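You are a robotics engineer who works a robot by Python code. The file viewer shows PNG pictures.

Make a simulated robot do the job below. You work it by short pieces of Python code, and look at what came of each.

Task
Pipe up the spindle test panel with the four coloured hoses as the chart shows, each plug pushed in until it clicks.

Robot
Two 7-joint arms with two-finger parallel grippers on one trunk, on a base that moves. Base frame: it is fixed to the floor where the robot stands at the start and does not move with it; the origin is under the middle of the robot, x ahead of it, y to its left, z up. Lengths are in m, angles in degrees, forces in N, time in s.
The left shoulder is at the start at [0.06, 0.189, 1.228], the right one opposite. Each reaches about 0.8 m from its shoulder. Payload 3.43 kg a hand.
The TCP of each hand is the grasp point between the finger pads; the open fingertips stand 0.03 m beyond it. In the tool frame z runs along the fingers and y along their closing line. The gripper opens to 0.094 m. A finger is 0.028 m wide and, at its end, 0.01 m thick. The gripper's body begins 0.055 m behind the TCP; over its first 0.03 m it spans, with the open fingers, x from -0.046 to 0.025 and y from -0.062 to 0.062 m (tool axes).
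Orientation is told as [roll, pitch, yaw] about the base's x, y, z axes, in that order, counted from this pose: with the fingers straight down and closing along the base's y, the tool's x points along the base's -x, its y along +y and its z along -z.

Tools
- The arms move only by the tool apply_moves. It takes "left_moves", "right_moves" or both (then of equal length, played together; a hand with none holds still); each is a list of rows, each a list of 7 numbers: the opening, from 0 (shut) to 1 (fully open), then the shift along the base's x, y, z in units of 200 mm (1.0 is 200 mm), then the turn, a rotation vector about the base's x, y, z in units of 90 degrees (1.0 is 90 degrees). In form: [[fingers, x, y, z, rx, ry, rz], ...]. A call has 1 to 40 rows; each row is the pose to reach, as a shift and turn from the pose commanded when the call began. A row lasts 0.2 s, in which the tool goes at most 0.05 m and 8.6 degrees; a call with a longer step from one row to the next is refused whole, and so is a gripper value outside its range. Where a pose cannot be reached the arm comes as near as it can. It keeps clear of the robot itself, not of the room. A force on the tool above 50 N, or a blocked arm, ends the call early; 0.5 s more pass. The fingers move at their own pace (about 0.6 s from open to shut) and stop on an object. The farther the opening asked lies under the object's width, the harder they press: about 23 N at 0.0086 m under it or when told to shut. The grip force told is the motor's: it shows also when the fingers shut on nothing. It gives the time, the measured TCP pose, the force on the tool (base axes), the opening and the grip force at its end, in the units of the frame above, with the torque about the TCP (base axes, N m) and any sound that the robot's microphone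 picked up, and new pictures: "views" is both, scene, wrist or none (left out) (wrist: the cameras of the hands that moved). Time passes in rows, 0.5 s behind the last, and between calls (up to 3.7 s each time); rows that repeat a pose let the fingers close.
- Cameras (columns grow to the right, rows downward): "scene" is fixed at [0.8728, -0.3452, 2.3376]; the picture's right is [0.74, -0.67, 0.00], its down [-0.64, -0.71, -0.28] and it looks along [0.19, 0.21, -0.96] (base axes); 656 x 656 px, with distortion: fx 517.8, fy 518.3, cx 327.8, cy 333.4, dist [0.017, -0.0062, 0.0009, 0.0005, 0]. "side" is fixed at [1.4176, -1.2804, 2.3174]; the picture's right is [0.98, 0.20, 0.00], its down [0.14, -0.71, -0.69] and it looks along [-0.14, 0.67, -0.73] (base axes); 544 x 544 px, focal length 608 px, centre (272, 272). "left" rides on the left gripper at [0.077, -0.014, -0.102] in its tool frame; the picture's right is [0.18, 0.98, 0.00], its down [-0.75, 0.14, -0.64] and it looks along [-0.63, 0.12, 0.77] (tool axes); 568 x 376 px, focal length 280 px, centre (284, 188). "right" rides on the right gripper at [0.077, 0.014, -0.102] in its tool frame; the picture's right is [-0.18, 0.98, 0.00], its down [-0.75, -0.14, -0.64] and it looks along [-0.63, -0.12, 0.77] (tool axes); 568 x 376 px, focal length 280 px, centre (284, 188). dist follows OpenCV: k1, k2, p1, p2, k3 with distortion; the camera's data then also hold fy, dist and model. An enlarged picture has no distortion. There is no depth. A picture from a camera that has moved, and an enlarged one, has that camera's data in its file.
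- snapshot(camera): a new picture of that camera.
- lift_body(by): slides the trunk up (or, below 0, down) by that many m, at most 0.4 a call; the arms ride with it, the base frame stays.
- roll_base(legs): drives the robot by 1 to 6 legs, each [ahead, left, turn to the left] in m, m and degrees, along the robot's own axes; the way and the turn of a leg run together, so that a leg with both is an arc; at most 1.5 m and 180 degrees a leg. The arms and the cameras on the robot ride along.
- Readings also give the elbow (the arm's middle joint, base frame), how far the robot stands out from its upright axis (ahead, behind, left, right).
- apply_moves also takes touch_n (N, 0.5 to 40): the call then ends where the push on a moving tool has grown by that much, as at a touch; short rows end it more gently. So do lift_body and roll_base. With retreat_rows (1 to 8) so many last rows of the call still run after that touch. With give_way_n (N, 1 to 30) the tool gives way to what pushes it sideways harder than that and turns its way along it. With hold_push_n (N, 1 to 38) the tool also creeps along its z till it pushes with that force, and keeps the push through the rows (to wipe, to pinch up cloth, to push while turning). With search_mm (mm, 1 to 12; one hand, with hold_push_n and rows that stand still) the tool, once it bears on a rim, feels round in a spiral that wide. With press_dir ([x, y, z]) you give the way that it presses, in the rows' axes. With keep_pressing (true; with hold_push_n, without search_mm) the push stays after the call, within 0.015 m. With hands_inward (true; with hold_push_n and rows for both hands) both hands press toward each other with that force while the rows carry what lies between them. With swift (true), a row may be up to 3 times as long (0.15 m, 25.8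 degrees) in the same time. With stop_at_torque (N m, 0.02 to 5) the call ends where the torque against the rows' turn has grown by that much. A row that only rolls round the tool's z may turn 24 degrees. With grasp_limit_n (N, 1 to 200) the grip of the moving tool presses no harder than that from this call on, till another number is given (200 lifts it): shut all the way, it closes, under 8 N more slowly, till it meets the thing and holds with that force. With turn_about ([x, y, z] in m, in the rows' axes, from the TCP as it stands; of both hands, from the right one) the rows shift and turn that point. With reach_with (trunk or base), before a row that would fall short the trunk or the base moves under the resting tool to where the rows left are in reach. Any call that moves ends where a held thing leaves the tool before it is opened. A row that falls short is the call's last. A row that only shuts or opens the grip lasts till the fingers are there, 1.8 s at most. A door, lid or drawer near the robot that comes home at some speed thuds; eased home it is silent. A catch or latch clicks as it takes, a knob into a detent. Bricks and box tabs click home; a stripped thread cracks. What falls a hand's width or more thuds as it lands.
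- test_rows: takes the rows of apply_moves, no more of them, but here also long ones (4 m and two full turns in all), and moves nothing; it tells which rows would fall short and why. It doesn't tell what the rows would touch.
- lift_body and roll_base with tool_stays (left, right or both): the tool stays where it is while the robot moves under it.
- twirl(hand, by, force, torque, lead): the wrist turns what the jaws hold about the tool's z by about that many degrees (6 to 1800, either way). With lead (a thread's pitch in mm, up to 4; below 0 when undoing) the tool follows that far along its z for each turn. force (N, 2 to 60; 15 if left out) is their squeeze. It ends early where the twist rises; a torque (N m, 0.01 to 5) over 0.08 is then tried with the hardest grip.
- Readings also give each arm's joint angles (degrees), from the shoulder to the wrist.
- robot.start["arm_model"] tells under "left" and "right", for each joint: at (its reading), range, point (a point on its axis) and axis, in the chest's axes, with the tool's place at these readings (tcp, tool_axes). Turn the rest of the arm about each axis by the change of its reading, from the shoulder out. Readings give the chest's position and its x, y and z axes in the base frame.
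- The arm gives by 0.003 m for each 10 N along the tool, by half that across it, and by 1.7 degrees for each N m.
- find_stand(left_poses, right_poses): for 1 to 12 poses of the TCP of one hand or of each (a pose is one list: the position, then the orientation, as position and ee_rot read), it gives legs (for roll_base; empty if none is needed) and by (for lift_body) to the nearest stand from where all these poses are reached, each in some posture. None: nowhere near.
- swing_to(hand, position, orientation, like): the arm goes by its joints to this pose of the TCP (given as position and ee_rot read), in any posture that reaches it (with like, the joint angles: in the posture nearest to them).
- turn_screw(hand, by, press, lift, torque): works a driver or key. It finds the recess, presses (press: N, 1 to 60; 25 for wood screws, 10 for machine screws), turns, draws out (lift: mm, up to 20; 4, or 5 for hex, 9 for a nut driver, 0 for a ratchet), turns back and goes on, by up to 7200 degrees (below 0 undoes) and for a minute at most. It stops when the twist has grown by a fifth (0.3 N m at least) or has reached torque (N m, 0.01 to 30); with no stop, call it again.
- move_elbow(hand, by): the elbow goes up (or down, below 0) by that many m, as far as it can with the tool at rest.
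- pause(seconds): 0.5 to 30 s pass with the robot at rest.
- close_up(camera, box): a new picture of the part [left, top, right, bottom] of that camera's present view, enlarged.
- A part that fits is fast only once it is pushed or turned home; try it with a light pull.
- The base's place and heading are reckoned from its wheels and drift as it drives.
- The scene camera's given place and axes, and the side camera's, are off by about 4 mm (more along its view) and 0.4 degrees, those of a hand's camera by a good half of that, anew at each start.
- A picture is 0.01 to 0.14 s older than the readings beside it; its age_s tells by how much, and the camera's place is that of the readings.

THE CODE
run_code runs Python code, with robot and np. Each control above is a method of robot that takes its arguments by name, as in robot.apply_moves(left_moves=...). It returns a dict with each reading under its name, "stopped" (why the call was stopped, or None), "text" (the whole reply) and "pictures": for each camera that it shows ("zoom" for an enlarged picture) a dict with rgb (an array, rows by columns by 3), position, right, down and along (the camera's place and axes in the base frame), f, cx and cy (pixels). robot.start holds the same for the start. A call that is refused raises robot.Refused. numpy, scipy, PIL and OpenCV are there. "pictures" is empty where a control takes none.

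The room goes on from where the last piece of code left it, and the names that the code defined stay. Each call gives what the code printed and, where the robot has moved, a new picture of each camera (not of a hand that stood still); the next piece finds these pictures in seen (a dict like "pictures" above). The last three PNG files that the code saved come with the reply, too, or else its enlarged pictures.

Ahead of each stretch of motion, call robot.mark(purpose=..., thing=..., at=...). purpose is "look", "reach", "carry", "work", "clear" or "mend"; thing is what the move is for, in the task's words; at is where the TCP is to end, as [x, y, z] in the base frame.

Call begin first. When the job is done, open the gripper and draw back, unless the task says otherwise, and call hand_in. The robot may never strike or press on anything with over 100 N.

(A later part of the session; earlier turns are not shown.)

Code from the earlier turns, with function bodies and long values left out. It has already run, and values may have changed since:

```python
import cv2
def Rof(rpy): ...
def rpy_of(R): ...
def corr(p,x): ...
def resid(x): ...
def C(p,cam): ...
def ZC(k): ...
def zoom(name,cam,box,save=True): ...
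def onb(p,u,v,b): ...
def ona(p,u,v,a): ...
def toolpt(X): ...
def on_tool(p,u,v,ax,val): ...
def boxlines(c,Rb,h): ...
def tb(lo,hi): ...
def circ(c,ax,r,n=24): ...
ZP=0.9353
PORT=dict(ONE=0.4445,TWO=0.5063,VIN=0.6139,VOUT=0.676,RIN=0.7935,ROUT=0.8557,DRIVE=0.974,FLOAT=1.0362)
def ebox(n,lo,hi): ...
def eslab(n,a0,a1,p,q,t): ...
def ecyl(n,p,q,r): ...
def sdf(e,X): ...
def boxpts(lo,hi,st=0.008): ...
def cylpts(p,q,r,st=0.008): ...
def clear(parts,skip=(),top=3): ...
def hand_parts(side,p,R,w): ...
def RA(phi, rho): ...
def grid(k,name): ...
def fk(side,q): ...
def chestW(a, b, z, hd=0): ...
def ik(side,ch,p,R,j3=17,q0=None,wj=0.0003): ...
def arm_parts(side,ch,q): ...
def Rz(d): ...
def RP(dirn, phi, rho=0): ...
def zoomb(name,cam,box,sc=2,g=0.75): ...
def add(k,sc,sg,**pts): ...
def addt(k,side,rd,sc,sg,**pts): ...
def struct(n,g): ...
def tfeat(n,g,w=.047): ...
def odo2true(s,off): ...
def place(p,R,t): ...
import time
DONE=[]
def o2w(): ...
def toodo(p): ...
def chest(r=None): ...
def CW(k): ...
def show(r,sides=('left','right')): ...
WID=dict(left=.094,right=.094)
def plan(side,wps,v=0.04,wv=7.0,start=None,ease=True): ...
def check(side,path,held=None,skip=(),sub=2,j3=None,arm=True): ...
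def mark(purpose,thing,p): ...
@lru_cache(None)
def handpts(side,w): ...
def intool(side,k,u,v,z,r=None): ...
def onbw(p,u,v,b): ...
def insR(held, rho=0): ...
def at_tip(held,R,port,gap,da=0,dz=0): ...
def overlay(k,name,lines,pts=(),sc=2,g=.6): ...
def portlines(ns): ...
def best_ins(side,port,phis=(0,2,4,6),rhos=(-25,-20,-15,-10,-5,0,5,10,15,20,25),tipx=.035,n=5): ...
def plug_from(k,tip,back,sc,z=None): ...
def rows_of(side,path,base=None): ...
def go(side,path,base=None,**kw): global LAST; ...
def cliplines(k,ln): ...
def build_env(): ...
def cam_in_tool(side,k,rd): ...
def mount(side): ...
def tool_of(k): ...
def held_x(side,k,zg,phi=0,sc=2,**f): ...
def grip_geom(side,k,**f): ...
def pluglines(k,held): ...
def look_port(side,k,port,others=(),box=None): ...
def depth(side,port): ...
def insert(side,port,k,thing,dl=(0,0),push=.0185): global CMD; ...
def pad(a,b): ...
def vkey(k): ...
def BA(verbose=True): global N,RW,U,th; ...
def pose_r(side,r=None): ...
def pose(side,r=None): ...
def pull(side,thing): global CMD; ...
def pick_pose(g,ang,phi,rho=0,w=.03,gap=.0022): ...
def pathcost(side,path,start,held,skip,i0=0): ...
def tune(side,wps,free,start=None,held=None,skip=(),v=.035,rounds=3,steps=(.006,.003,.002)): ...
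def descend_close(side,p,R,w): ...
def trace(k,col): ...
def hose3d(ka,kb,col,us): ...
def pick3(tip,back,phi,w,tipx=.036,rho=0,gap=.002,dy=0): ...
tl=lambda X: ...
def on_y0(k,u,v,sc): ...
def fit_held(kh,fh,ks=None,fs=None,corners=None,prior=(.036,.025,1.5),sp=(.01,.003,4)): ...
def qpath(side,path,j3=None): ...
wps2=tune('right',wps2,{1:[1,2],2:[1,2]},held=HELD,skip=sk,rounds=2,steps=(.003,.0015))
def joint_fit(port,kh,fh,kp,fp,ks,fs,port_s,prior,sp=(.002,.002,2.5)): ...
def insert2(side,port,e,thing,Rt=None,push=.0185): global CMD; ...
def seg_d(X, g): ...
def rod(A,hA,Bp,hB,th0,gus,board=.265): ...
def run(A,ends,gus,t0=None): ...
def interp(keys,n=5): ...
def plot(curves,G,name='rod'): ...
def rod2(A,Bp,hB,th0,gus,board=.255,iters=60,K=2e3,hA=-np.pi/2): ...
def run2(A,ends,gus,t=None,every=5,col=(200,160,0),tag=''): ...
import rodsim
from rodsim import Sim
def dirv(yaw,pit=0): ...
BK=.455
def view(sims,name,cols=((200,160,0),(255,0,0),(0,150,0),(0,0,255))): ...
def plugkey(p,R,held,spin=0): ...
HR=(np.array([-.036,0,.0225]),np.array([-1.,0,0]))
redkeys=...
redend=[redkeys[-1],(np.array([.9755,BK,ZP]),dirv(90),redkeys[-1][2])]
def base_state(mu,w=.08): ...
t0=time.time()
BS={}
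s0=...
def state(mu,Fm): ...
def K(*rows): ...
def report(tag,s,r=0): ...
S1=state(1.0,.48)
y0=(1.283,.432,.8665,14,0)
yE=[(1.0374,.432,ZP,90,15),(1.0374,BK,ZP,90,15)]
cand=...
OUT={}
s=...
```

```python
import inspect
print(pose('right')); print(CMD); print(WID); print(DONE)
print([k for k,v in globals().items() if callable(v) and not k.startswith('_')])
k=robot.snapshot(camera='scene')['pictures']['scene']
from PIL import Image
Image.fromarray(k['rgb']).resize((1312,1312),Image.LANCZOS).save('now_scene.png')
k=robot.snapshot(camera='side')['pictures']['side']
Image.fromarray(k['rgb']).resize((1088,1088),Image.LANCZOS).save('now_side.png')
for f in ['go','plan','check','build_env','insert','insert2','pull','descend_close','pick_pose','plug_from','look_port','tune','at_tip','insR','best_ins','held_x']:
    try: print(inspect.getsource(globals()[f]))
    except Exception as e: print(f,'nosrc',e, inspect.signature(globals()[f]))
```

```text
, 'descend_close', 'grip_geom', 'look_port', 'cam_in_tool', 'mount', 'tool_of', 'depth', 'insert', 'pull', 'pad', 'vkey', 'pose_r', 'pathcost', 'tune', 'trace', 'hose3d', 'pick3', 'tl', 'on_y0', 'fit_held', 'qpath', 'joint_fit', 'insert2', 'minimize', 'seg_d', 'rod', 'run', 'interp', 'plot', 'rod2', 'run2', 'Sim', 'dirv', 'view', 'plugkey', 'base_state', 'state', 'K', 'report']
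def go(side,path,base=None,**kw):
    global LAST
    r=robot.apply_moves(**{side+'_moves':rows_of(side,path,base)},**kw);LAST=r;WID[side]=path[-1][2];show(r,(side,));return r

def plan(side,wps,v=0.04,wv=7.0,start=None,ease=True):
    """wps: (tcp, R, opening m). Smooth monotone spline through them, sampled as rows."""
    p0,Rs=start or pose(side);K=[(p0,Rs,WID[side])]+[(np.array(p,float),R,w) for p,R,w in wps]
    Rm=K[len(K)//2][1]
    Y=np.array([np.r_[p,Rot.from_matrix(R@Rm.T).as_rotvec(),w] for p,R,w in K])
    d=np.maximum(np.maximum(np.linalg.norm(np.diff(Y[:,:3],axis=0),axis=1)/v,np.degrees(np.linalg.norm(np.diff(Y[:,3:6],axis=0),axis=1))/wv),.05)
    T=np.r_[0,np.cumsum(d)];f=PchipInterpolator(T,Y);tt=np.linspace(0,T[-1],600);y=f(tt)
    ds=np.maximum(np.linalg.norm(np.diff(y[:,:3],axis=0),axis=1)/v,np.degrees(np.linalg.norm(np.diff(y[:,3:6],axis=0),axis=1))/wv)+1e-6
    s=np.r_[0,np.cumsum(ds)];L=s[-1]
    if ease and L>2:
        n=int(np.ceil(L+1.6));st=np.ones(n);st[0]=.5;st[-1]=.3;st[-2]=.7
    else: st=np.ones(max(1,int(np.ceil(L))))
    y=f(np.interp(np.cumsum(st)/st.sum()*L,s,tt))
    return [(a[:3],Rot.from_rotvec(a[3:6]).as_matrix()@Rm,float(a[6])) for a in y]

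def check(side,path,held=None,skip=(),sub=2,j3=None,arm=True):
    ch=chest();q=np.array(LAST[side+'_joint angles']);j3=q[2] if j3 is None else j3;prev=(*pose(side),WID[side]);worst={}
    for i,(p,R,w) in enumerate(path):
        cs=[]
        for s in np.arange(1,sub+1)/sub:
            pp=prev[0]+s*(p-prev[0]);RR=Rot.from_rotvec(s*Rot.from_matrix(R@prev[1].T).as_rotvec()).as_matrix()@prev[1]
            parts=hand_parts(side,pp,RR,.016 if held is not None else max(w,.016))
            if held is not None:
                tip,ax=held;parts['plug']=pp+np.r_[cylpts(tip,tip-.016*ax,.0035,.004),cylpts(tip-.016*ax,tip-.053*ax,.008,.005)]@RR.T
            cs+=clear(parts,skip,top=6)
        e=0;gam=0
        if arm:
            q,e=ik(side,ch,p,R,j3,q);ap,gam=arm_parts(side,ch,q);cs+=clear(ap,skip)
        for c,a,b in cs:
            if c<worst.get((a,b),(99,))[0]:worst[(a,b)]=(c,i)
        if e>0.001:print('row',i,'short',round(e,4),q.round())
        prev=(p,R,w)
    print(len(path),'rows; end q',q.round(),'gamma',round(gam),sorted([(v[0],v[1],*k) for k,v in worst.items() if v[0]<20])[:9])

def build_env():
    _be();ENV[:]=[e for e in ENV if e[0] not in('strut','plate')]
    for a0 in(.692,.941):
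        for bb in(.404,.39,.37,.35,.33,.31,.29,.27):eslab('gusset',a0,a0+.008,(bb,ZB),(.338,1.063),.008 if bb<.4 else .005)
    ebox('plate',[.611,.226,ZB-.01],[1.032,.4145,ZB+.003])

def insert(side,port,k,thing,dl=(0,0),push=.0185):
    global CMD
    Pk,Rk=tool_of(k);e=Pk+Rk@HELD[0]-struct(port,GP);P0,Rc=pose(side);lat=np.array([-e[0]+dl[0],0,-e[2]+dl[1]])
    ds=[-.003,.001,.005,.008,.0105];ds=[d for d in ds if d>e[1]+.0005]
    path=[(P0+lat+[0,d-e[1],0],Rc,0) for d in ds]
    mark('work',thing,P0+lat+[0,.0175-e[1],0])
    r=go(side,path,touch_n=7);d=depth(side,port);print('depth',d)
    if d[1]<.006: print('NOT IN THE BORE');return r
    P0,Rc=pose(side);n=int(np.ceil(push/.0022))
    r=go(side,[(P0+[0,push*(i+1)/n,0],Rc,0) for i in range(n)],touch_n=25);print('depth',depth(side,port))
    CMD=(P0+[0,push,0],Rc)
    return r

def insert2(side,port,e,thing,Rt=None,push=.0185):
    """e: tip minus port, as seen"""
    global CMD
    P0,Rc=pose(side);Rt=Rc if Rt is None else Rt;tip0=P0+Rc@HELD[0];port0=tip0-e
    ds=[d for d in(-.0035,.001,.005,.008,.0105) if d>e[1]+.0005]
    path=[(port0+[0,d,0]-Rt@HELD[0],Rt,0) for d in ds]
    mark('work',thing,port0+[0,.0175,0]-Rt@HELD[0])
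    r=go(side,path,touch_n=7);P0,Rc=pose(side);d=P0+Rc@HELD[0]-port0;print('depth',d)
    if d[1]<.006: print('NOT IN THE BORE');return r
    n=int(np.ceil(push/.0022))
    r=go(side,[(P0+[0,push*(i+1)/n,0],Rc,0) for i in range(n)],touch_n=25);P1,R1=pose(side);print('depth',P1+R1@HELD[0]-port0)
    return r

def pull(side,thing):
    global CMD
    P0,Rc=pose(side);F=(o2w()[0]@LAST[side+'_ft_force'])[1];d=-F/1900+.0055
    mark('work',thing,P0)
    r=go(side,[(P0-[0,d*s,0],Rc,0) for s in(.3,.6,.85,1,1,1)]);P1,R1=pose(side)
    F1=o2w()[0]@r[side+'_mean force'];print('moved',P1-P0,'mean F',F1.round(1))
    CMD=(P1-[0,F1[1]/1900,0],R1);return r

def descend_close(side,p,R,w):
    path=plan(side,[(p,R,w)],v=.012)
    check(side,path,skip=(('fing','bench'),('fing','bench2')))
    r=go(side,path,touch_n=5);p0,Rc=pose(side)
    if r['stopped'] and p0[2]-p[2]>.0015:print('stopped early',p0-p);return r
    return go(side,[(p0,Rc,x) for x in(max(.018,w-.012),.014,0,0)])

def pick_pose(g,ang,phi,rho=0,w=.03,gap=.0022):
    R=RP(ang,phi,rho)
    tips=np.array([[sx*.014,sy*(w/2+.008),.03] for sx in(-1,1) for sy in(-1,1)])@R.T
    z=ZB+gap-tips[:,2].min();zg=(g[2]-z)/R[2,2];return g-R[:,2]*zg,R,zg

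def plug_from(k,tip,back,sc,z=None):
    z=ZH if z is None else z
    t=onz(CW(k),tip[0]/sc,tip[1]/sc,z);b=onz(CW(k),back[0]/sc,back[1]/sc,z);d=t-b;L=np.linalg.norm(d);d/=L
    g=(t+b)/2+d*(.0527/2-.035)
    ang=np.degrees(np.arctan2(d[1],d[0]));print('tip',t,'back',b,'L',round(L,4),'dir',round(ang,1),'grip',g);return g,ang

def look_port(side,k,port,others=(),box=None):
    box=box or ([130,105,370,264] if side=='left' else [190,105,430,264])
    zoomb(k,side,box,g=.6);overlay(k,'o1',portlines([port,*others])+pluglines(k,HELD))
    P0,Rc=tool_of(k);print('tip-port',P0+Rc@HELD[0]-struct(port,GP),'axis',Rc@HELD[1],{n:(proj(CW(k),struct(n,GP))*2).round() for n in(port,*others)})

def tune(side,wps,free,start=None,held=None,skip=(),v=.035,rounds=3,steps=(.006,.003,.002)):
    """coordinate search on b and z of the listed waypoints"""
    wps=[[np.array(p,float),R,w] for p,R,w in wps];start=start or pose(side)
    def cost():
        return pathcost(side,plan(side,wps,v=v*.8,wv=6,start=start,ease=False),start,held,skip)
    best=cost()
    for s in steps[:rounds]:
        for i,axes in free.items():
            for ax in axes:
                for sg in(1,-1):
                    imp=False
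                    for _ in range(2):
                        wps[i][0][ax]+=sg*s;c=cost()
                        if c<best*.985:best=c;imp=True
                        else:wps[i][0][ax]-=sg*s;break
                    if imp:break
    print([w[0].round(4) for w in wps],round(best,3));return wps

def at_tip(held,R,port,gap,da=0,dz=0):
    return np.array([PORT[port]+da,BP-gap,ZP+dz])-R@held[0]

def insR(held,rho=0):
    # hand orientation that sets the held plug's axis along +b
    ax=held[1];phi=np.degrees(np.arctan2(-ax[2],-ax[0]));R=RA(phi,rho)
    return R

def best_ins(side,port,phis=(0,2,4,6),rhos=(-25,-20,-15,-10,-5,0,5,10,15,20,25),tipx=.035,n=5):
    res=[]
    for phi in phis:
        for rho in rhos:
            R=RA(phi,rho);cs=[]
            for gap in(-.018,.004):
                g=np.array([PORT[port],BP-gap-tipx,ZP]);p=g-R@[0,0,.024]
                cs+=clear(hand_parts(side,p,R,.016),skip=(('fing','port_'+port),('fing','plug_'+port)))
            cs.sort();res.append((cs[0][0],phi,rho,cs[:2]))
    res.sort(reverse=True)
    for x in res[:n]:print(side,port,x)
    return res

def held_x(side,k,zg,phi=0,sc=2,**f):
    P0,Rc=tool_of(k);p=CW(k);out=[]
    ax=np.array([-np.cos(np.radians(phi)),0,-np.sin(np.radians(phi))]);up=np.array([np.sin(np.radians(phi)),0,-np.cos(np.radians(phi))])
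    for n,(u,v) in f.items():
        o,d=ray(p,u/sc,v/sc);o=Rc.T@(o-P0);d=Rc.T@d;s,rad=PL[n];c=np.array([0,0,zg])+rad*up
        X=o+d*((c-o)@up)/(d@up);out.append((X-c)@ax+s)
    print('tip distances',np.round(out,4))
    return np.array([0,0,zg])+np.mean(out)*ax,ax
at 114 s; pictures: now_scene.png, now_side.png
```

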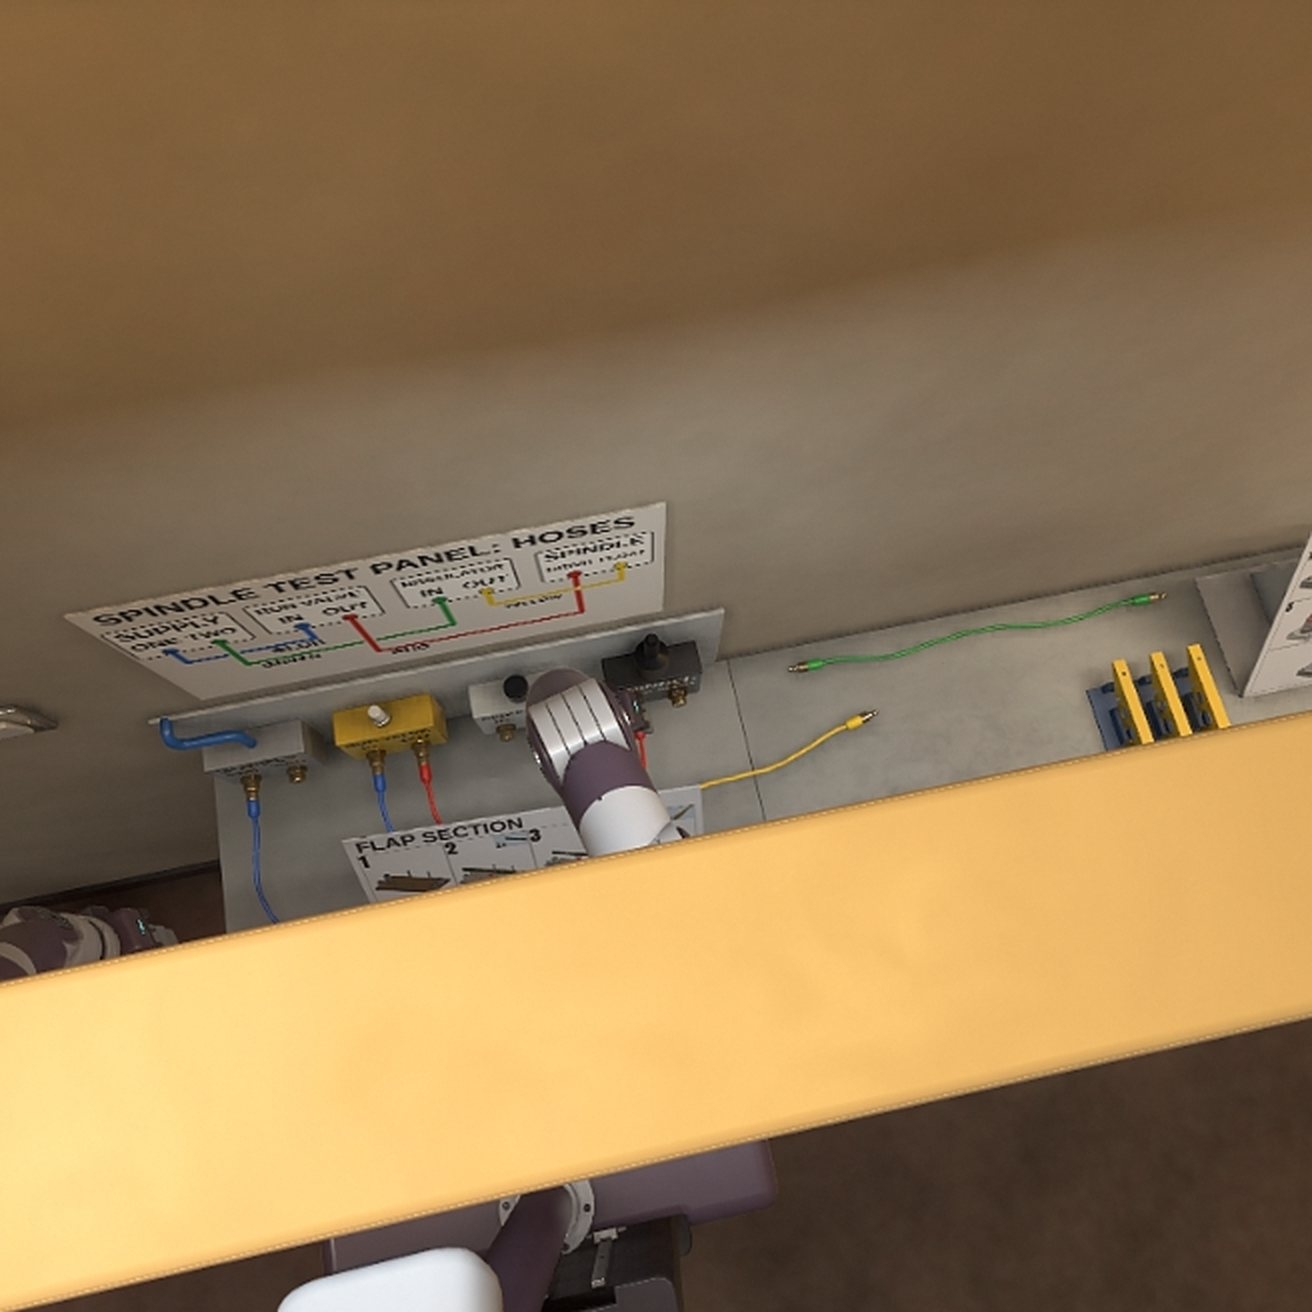

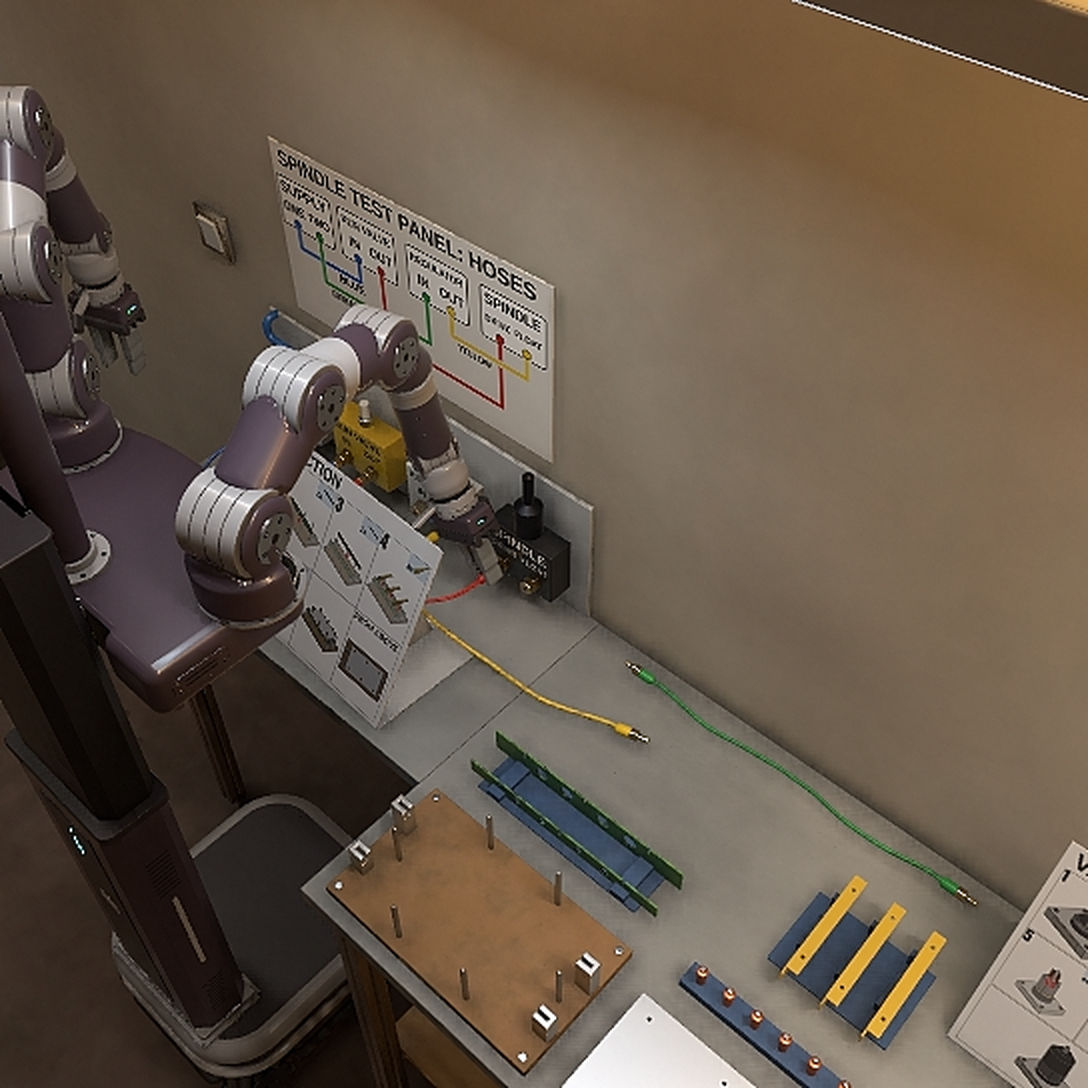

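```python
import rodsim
print(pose('right')); print(CMD); print(WID); print(DONE)
```

```text
(array([0.9675, 0.4739, 0.9543]), array([[ 0.0133, -0.9088,  0.417 ],
       [-0.9993,  0.002 ,  0.0363],
       [-0.0338, -0.4172, -0.9082]]))
(array([0.9675, 0.4686, 0.9543]), array([[ 0.0133, -0.9088,  0.417 ],
       [-0.9993,  0.002 ,  0.0363],
       [-0.0338, -0.4172, -0.9082]]))
{'left': 0.04, 'right': 0}
['ONE', 'VIN', 'ROUT', 'VOUT', 'DRIVE']
at 114 s; pictures: none, as the robot has not moved
```

```python
kr=robot.snapshot(camera='right')['pictures']['right']
Image.fromarray(kr['rgb']).resize((1136,752),Image.LANCZOS).save('now_right.png')
kl=robot.snapshot(camera='left')['pictures']['left']
Image.fromarray(kl['rgb']).resize((1136,752),Image.LANCZOS).save('now_left.png')
```

```text
at 114 s; pictures: now_right.png, now_left.png
```

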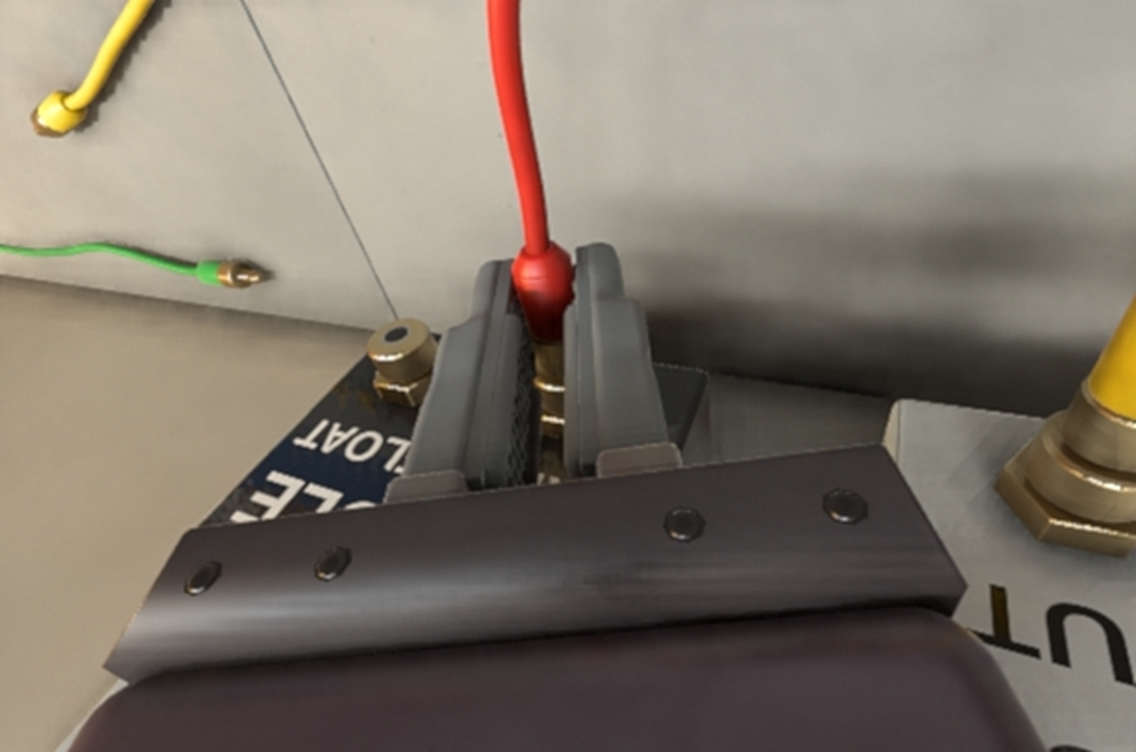

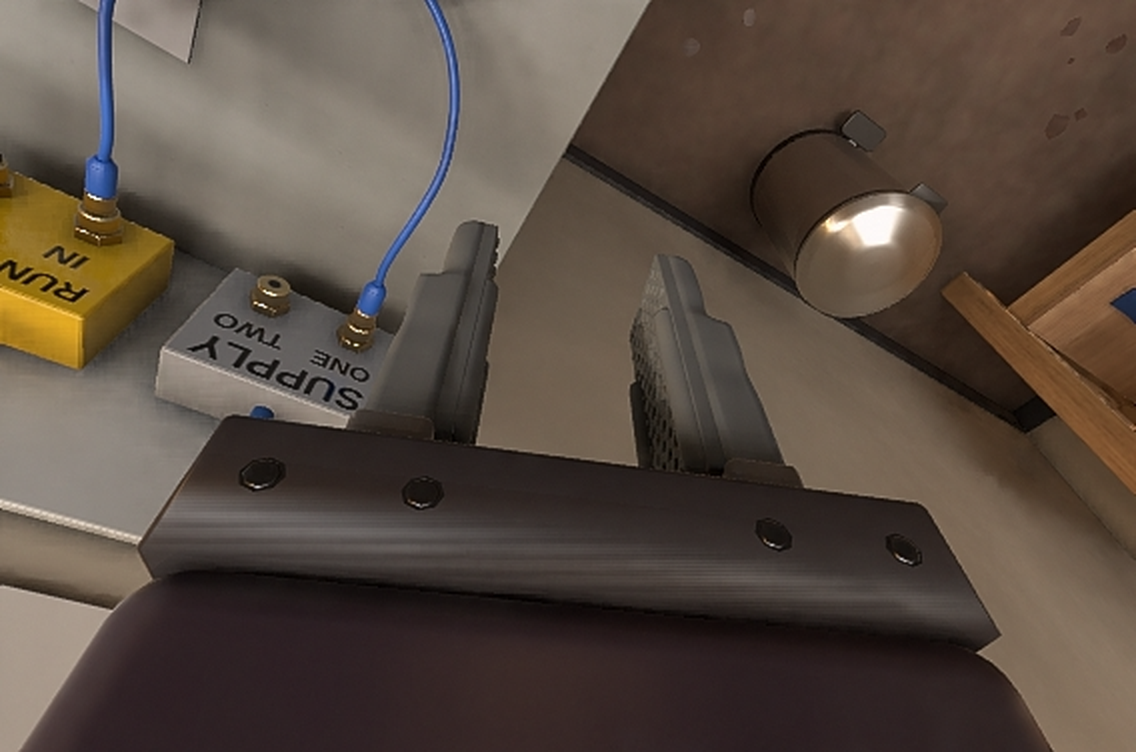

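```python
import os,time
print(os.cpu_count(), len(os.sched_getaffinity(0)))
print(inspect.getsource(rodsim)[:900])
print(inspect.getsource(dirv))
print(y0,yE,OUT.keys() if isinstance(OUT,dict) else len(OUT))
t=time.time();s=S1.copy().run(.2);print(time.time()-t)
report('S1',S1);view([S1],'v1')
try:
    import numba;print('numba',numba.__version__)
except Exception as e:print(e)
print(S1.X[0].round(3).tolist())
```

```text
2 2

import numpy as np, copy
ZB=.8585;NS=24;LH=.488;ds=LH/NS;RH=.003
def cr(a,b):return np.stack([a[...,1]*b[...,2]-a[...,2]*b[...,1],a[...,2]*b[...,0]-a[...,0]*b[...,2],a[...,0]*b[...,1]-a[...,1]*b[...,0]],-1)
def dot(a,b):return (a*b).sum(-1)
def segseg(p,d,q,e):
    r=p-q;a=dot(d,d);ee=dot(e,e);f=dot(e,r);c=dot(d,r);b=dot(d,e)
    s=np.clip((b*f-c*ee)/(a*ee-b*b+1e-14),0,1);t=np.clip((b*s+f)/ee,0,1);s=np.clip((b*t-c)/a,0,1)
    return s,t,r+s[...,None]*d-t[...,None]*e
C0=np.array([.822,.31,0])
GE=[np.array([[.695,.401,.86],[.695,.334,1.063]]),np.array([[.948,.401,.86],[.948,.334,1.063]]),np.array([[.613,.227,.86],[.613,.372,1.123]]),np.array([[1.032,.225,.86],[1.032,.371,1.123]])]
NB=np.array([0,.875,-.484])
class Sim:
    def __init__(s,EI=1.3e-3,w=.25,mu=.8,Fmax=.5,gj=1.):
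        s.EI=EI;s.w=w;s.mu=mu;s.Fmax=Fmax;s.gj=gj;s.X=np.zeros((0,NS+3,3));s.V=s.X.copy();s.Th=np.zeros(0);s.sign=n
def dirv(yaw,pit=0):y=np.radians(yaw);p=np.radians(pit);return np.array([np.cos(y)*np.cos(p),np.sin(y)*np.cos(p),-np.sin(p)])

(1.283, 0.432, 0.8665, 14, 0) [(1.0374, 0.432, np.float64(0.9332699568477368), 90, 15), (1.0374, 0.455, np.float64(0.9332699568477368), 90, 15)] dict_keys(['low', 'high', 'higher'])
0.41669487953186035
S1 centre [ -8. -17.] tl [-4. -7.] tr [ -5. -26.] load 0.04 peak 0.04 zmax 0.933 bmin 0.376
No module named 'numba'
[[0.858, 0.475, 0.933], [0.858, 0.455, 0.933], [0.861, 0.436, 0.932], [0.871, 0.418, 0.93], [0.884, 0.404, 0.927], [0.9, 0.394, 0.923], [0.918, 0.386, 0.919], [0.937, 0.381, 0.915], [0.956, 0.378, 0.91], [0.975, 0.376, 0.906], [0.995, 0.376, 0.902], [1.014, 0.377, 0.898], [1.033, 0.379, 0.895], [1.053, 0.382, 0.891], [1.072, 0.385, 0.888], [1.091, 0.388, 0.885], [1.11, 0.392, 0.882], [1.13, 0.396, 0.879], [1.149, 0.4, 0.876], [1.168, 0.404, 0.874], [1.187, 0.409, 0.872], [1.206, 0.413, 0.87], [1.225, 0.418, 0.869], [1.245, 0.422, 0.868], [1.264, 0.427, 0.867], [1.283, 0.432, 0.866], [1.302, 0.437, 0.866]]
at 114 s; pictures: v1.png
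```

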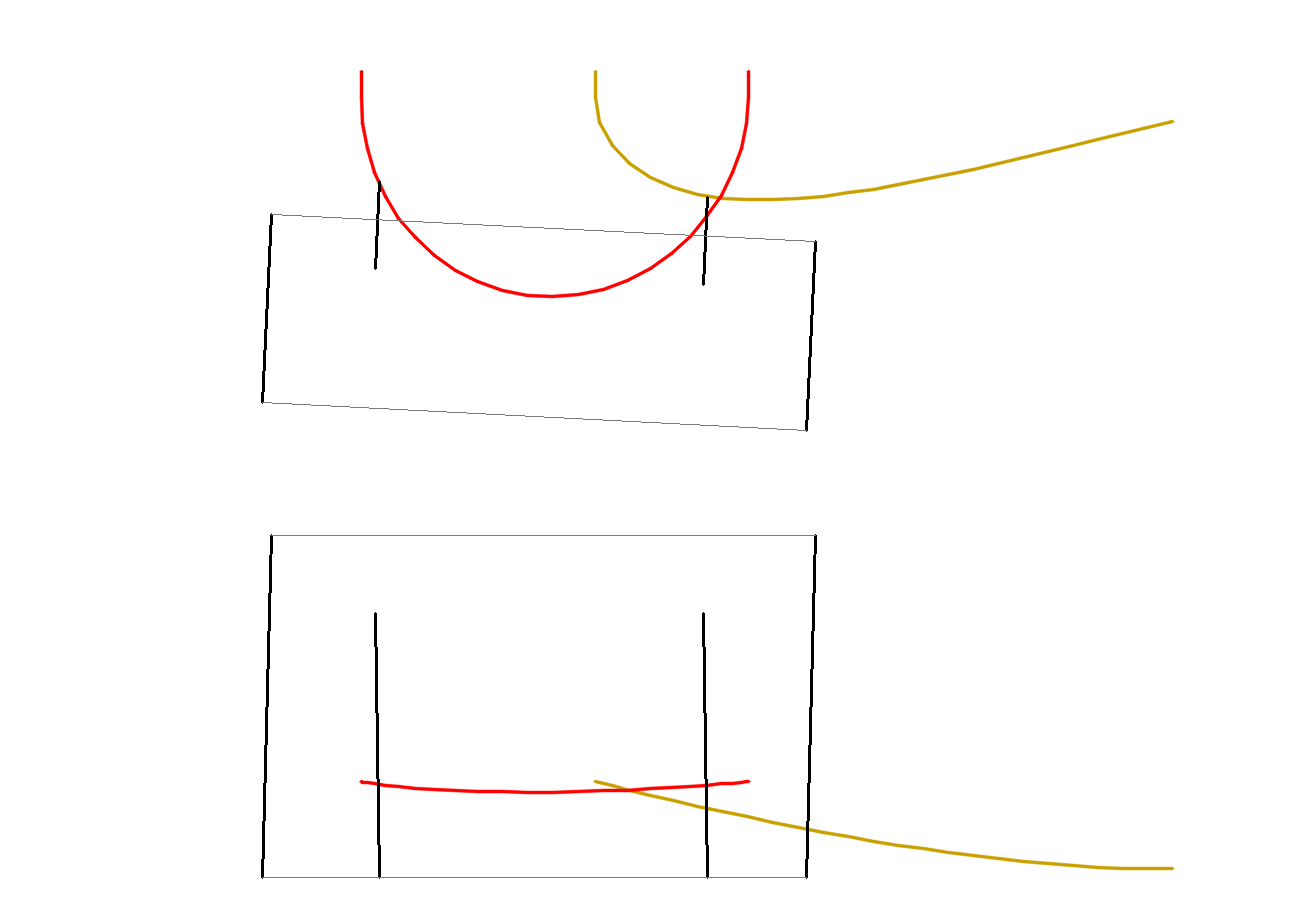

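```python
import multiprocessing as mp
def _job(a):
    s0,r,keys,T,free=a;s=s0.copy();s.free=free;s.run(T,{r:(1,keys)});pk=s.peak;s.free=True;s.run(.4);s.peak=max(pk,s.peak);return s
def many(jobs):
    with mp.get_context('fork').Pool(2) as P:return P.map(_job,jobs,1)
fam={
 'rightS':[(1.27,.44,.93,60,0),(1.22,.44,.95,120,0),(1.13,.44,.95,150,5),(1.06,.435,.94,120,10)],
 'rightS_hi':[(1.27,.44,.96,60,0),(1.22,.45,1.05,120,0),(1.13,.45,1.05,150,5),(1.06,.435,.98,120,10)],
 'front':[(1.26,.38,.95,30,0),(1.2,.33,.96,90,0),(1.13,.36,.95,150,5),(1.06,.42,.94,120,10)],
 'hi_pitchdown':[(1.24,.45,1.0,20,0,0),(1.12,.47,1.2,30,0,10),(1.05,.47,1.17,80,10,40),(1.04,.45,1.02,90,15,40)],
 'hi_left':[(1.24,.45,1.0,20,0),(1.12,.48,1.22,30,0),(.98,.47,1.28,70,0),(1.0,.46,1.12,90,15)],
 'hi_rightS':[(1.24,.45,1.0,30,0),(1.16,.48,1.18,80,0),(1.10,.47,1.15,120,0),(1.06,.445,1.02,110,15)],
}
t=time.time()
res=many([(S1,0,K(y0,*v,*yE),2.8,True) for v in fam.values()]);print(time.time()-t)
for n,s in zip(fam,res):report(n,s);OUT[n]=s
def multi(sims,names,fn):
    ims=[]
    for s,n in zip(sims,names):
        view([s],'_t');im=cv2.resize(np.array(Image.open('_t.png')),(650,450),interpolation=cv2.INTER_AREA);cv2.putText(im,n,(5,20),0,.6,(0,0,0),1);ims.append(im)
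    while len(ims)%2:ims.append(ims[0]*0)
    os.remove('_t.png');Image.fromarray(np.vstack([np.hstack(ims[i:i+2]) for i in range(0,len(ims),2)])).save(fn+'.png')
multi(res,list(fam),'m1')
```

```text
Traceback (most recent call last):
  File "code100", line 15, in <module>
    res=many([(S1,0,K(y0,*v,*yE),2.8,True) for v in fam.values()]);print(time.time()-t)
  File "code100", line 5, in many
    with mp.get_context('fork').Pool(2) as P:return P.map(_job,jobs,1)
                                                    ~~~~~^^^^^^^^^^^^^
_pickle.PicklingError: Can't pickle <function _job at 0x7f8d9d0c7060>: attribute lookup _job on __main__ failed
at 114 s; pictures: none, as the robot has not moved
```

```python
open(os.path.join(os.path.dirname(rodsim.__file__),'rodjob.py'),'w').write('''
def job(a):
    s0,r,keys,T,free=a;s=s0.copy();s.free=free;s.run(T,{r:(1,keys)});pk=s.peak;s.free=True;s.run(.4);s.peak=max(pk,s.peak);return s
''')
import importlib;importlib.invalidate_caches();import rodjob
def many(jobs):
    with mp.get_context('fork').Pool(2) as P:return P.map(rodjob.job,jobs,1)
def multi(sims,names,fn):
    ims=[]
    for s,n in zip(sims,names):
        view([s],'_t');im=cv2.resize(np.array(Image.open('_t.png')),(650,450),interpolation=cv2.INTER_AREA);cv2.putText(im,n,(5,20),0,.6,(0,0,0),1);ims.append(im)
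    while len(ims)%2:ims.append(ims[0]*0)
    os.remove('_t.png');Image.fromarray(np.vstack([np.hstack(ims[i:i+2]) for i in range(0,len(ims),2)])).save(fn+'.png')
t=time.time()
res=many([(S1,0,K(y0,*v,*yE),2.8,True) for v in fam.values()]);print(time.time()-t)
for n,s in zip(fam,res):report(n,s);OUT[n]=s
multi(res,list(fam),'m1')
```

```text
Traceback (most recent call last):
  File "code101", line 15, in <module>
    res=many([(S1,0,K(y0,*v,*yE),2.8,True) for v in fam.values()]);print(time.time()-t)
  File "code101", line 7, in many
    with mp.get_context('fork').Pool(2) as P:return P.map(rodjob.job,jobs,1)
                                                    ~~~~~^^^^^^^^^^^^^^^^^^^
_pickle.PicklingError: Can't pickle <class 'rodsim.Sim'>: it's not the same object as rodsim.Sim
at 114 s; pictures: none, as the robot has not moved
```

```python
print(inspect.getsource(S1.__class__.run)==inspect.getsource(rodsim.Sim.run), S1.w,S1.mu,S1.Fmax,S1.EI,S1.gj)
Sim=rodsim.Sim;S1.__class__=Sim
for s in OUT.values():s.__class__=Sim
t=time.time()
res=many([(S1,0,K(y0,*v,*yE),2.8,True) for v in fam.values()]);print(time.time()-t)
for n,s in zip(fam,res):report(n,s);OUT[n]=s
multi(res,list(fam),'m1')
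```

```text
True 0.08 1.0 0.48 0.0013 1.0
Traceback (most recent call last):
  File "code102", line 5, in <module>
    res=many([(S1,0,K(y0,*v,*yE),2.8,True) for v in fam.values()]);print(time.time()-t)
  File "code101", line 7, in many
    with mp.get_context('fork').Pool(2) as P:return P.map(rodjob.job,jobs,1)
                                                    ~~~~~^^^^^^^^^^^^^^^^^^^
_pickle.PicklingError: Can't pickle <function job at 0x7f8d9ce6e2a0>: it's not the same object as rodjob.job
at 114 s; pictures: none, as the robot has not moved
```

```python
def job(s0,r,keys,T,free=True):
    s=s0.copy();s.free=free;s.run(T,{r:(1,keys)});pk=s.peak;s.free=True;s.run(.4);s.peak=max(pk,s.peak);return s
t=time.time()
res=[job(S1,0,K(y0,*v,*yE),2.6) for v in fam.values()];print(time.time()-t)
for n,s in zip(fam,res):report(n,s);OUT[n]=s
multi(res,list(fam),'m1')
```

```text
54.838974475860596
rightS centre [-24. -40.] tl [-11.  -6.] tr [-17. -76.] load 0.38 peak 0.57 zmax 0.933 bmin 0.271
rightS_hi centre [-20. -38.] tl [-6. -4.] tr [-12. -74.] load 0.37 peak 0.56 zmax 0.933 bmin 0.27
front centre [-19. -40.] tl [-4. -3.] tr [-12. -78.] load 0.38 peak 0.53 zmax 0.933 bmin 0.272
hi_pitchdown centre [-13. -41.] tl [5. 3.] tr [ -5. -89.] load 0.37 peak 0.61 zmax 0.96 bmin 0.27
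hi_left centre [-12. -39.] tl [4. 1.] tr [ -4. -81.] load 0.41 peak 0.66 zmax 0.962 bmin 0.271
hi_rightS centre [-15. -36.] tl [-2. -2.] tr [ -8. -72.] load 0.4 peak 0.54 zmax 0.933 bmin 0.272
at 114 s; pictures: m1.png
```

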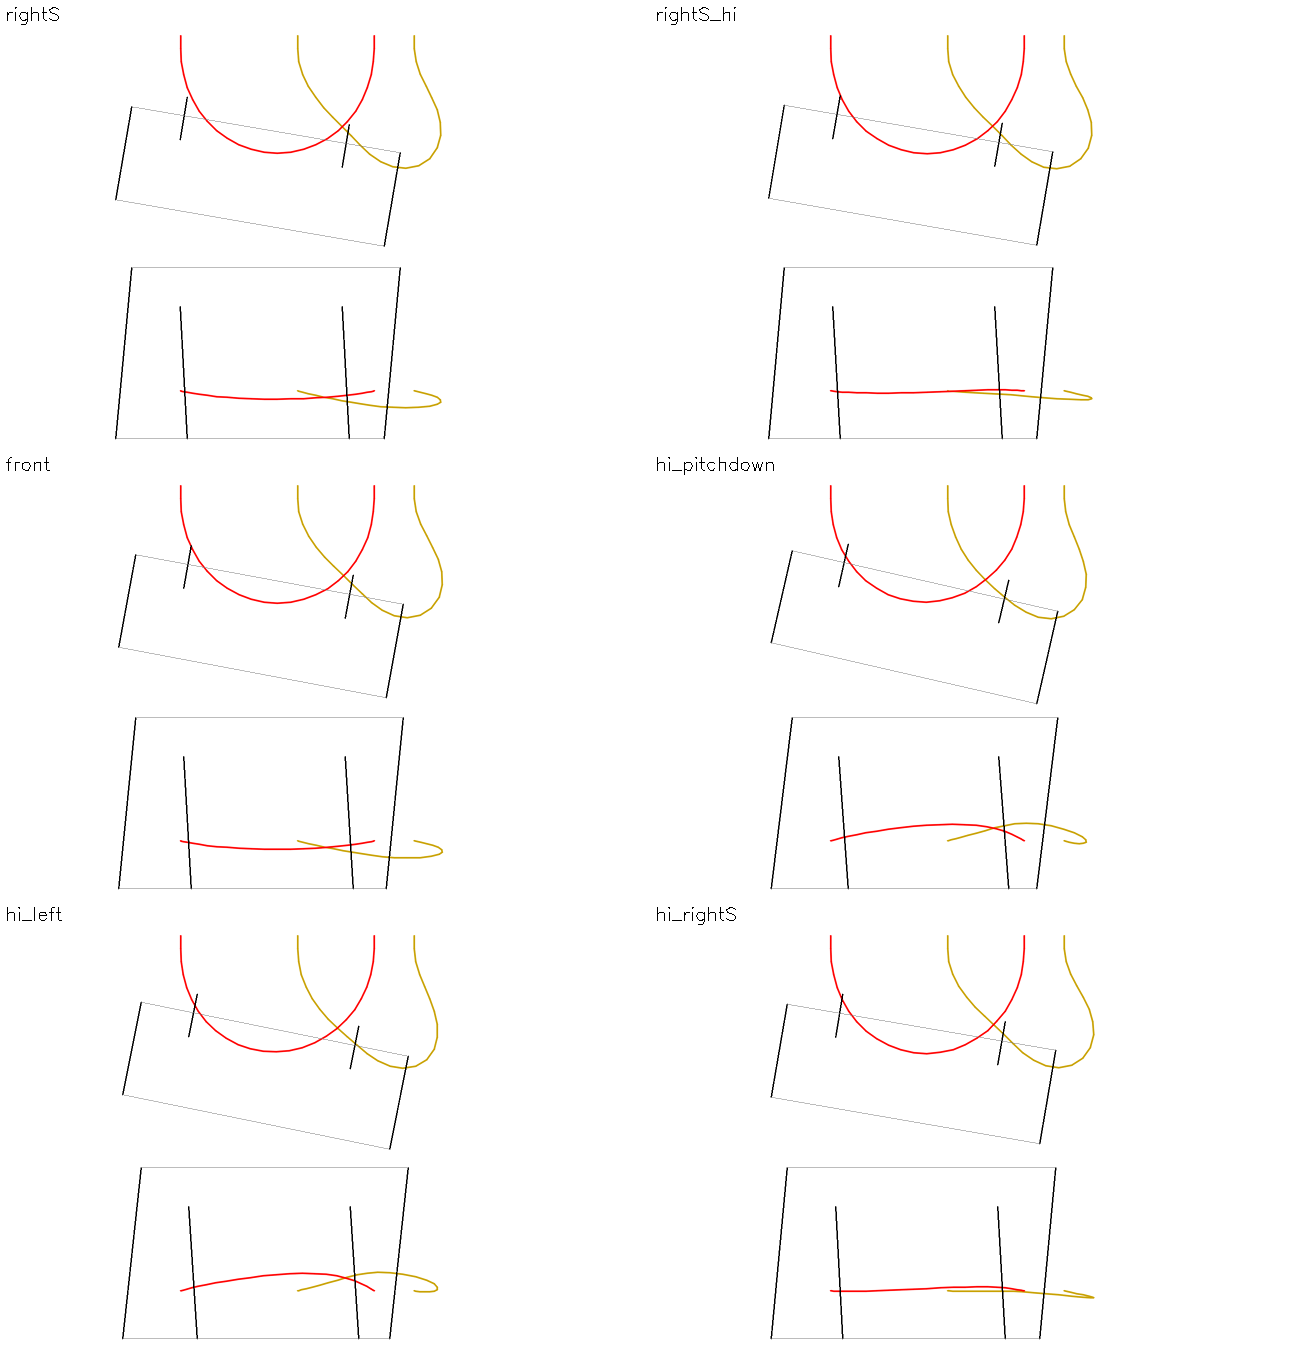

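```python
BK=0.455
def Upts(a0,a1,apex_b,apex_z,am=None,bul=0.):
    am=(a0+a1)/2 if am is None else am;db=apex_b-BK;dz=apex_z-ZP
    return [[a0,BK,ZP],[a0+(am-a0)*.12-bul*np.sign(a1-a0),BK+db*.62,ZP+dz*.36],[am,apex_b,apex_z],[a1+(am-a1)*.12+bul*np.sign(a1-a0),BK+db*.62,ZP+dz*.36],[a1,BK,ZP]]
def fresh(sign,rods,mu=1.,T=1.0):
    s=Sim(w=.08,mu=mu,Fmax=.48);s.sign=np.array(sign,float);s.free=False
    for p in rods:L=s.add(p,[0,-1,0],[0,1,0])
    s.run(T);return s
sg=S1.sign.copy()
res=[];nm=[]
for name,rods in {
  'Yhigh':[Upts(.858,1.037,.335,1.07,bul=.01)],
  'Yhigh+red':[Upts(.858,1.037,.335,1.07,bul=.01),Upts(.678,.9755,.385,1.09)],
  'Ghigh':[Upts(.508,.796,.36,1.075)],
  'Gflat':[[[.508,BK,ZP],[.50,.35,.935],[.58,.30,.94],[.69,.39,.94],[.76,.41,.935],[.796,BK,ZP]]],
  }.items():
    s=fresh(sg,rods,T=1.2);res.append(s);nm.append(name);print(name,'Fs',s.Fs.round(3),'z',s.X[0][:,2].max().round(3))
multi(res,nm,'m1')
```

```text
Yhigh Fs [-0.008 -0.172 -0.161] z 1.054
Yhigh+red Fs [ 0.041 -0.273 -0.264] z 1.05
Ghigh Fs [ 0.028 -0.21   0.186] z 1.025
Gflat Fs [ 0.242 -0.413  0.254] z 0.945
at 114 s; pictures: m1.png
```

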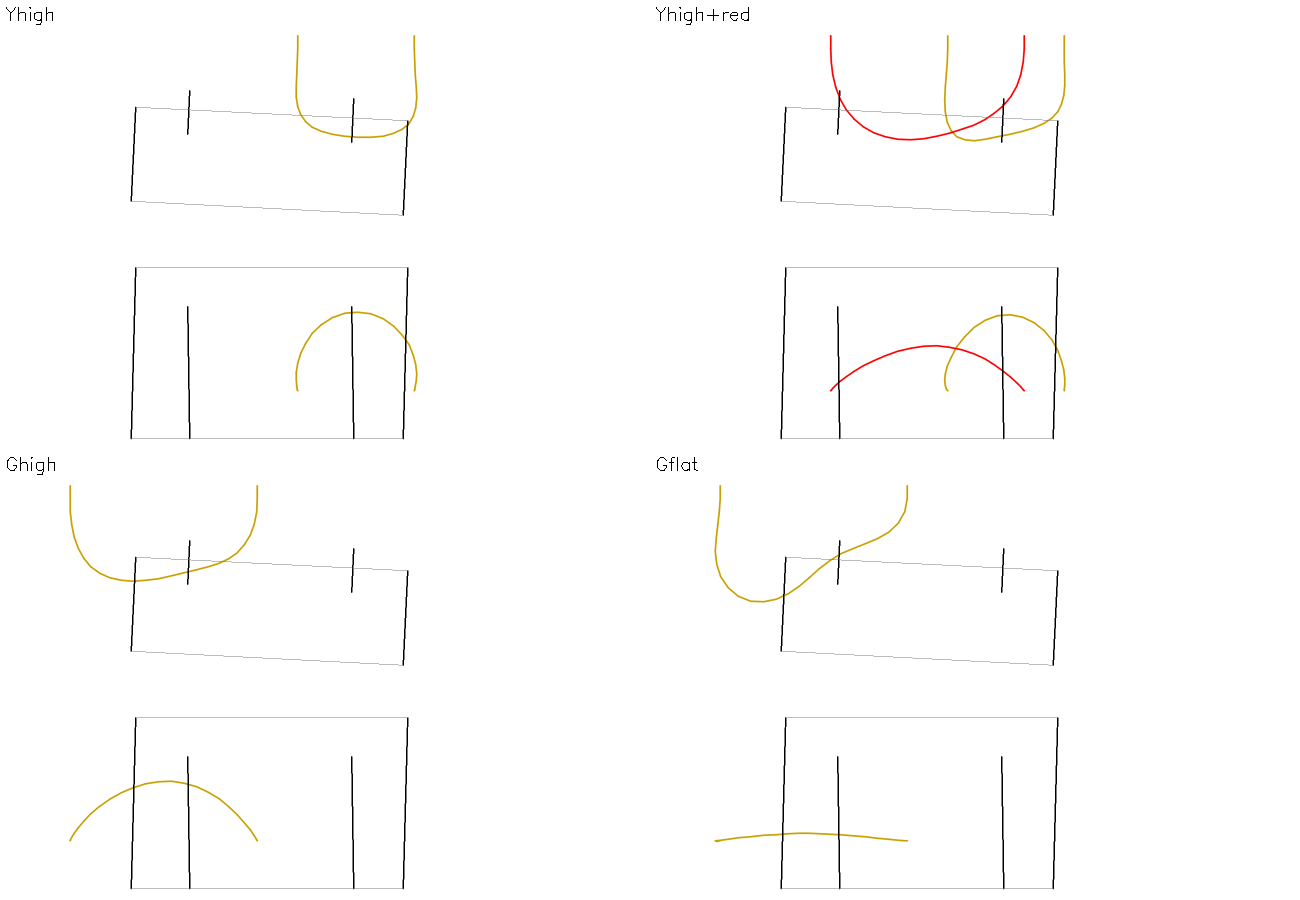

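```python
res=[];nm=[]
t=time.time()
for n in ['rightS','front','hi_rightS']:
    s=S1.copy();s.free=False;s.run(2.4,{0:(1,K(y0,*fam[n],*yE))});pk=s.peak;s.run(.15);print(n,'braced Fs',s.Fs.round(2),'peak',round(pk,2));OUT[n+'_b']=s.copy()
    s.free=True;s.run(.8);report(n,s);print('   Fs',s.Fs.round(2), '| free carry Fs',OUT[n].Fs.round(2));res+= [OUT[n+'_b'],s];nm+=[n+' braced',n+' released'];OUT[n+'_r']=s
print(time.time()-t);multi(res,nm,'m1')
```

```text
rightS braced Fs [-0.19 -0.63 -0.51] peak 0.92
rightS centre [-18. -36.] tl [-6. -5.] tr [-11. -69.] load 0.44 peak 0.83 zmax 0.933 bmin 0.272
   Fs [-0.32 -0.27 -0.15] | free carry Fs [-0.28 -0.23 -0.12]
front braced Fs [-0.08 -0.74 -0.68] peak 1.13
front centre [-16. -40.] tl [ 0. -1.] tr [ -8. -82.] load 0.42 peak 1.0 zmax 0.933 bmin 0.274
   Fs [-0.3  -0.25 -0.15] | free carry Fs [-0.3  -0.22 -0.11]
hi_rightS braced Fs [-0.09 -0.57 -0.51] peak 0.9
hi_rightS centre [-13. -35.] tl [-1. -2.] tr [ -6. -69.] load 0.45 peak 0.78 zmax 0.934 bmin 0.272
   Fs [-0.27 -0.29 -0.2 ] | free carry Fs [-0.26 -0.26 -0.17]
19.234706163406372
at 114 s; pictures: m1.png
```

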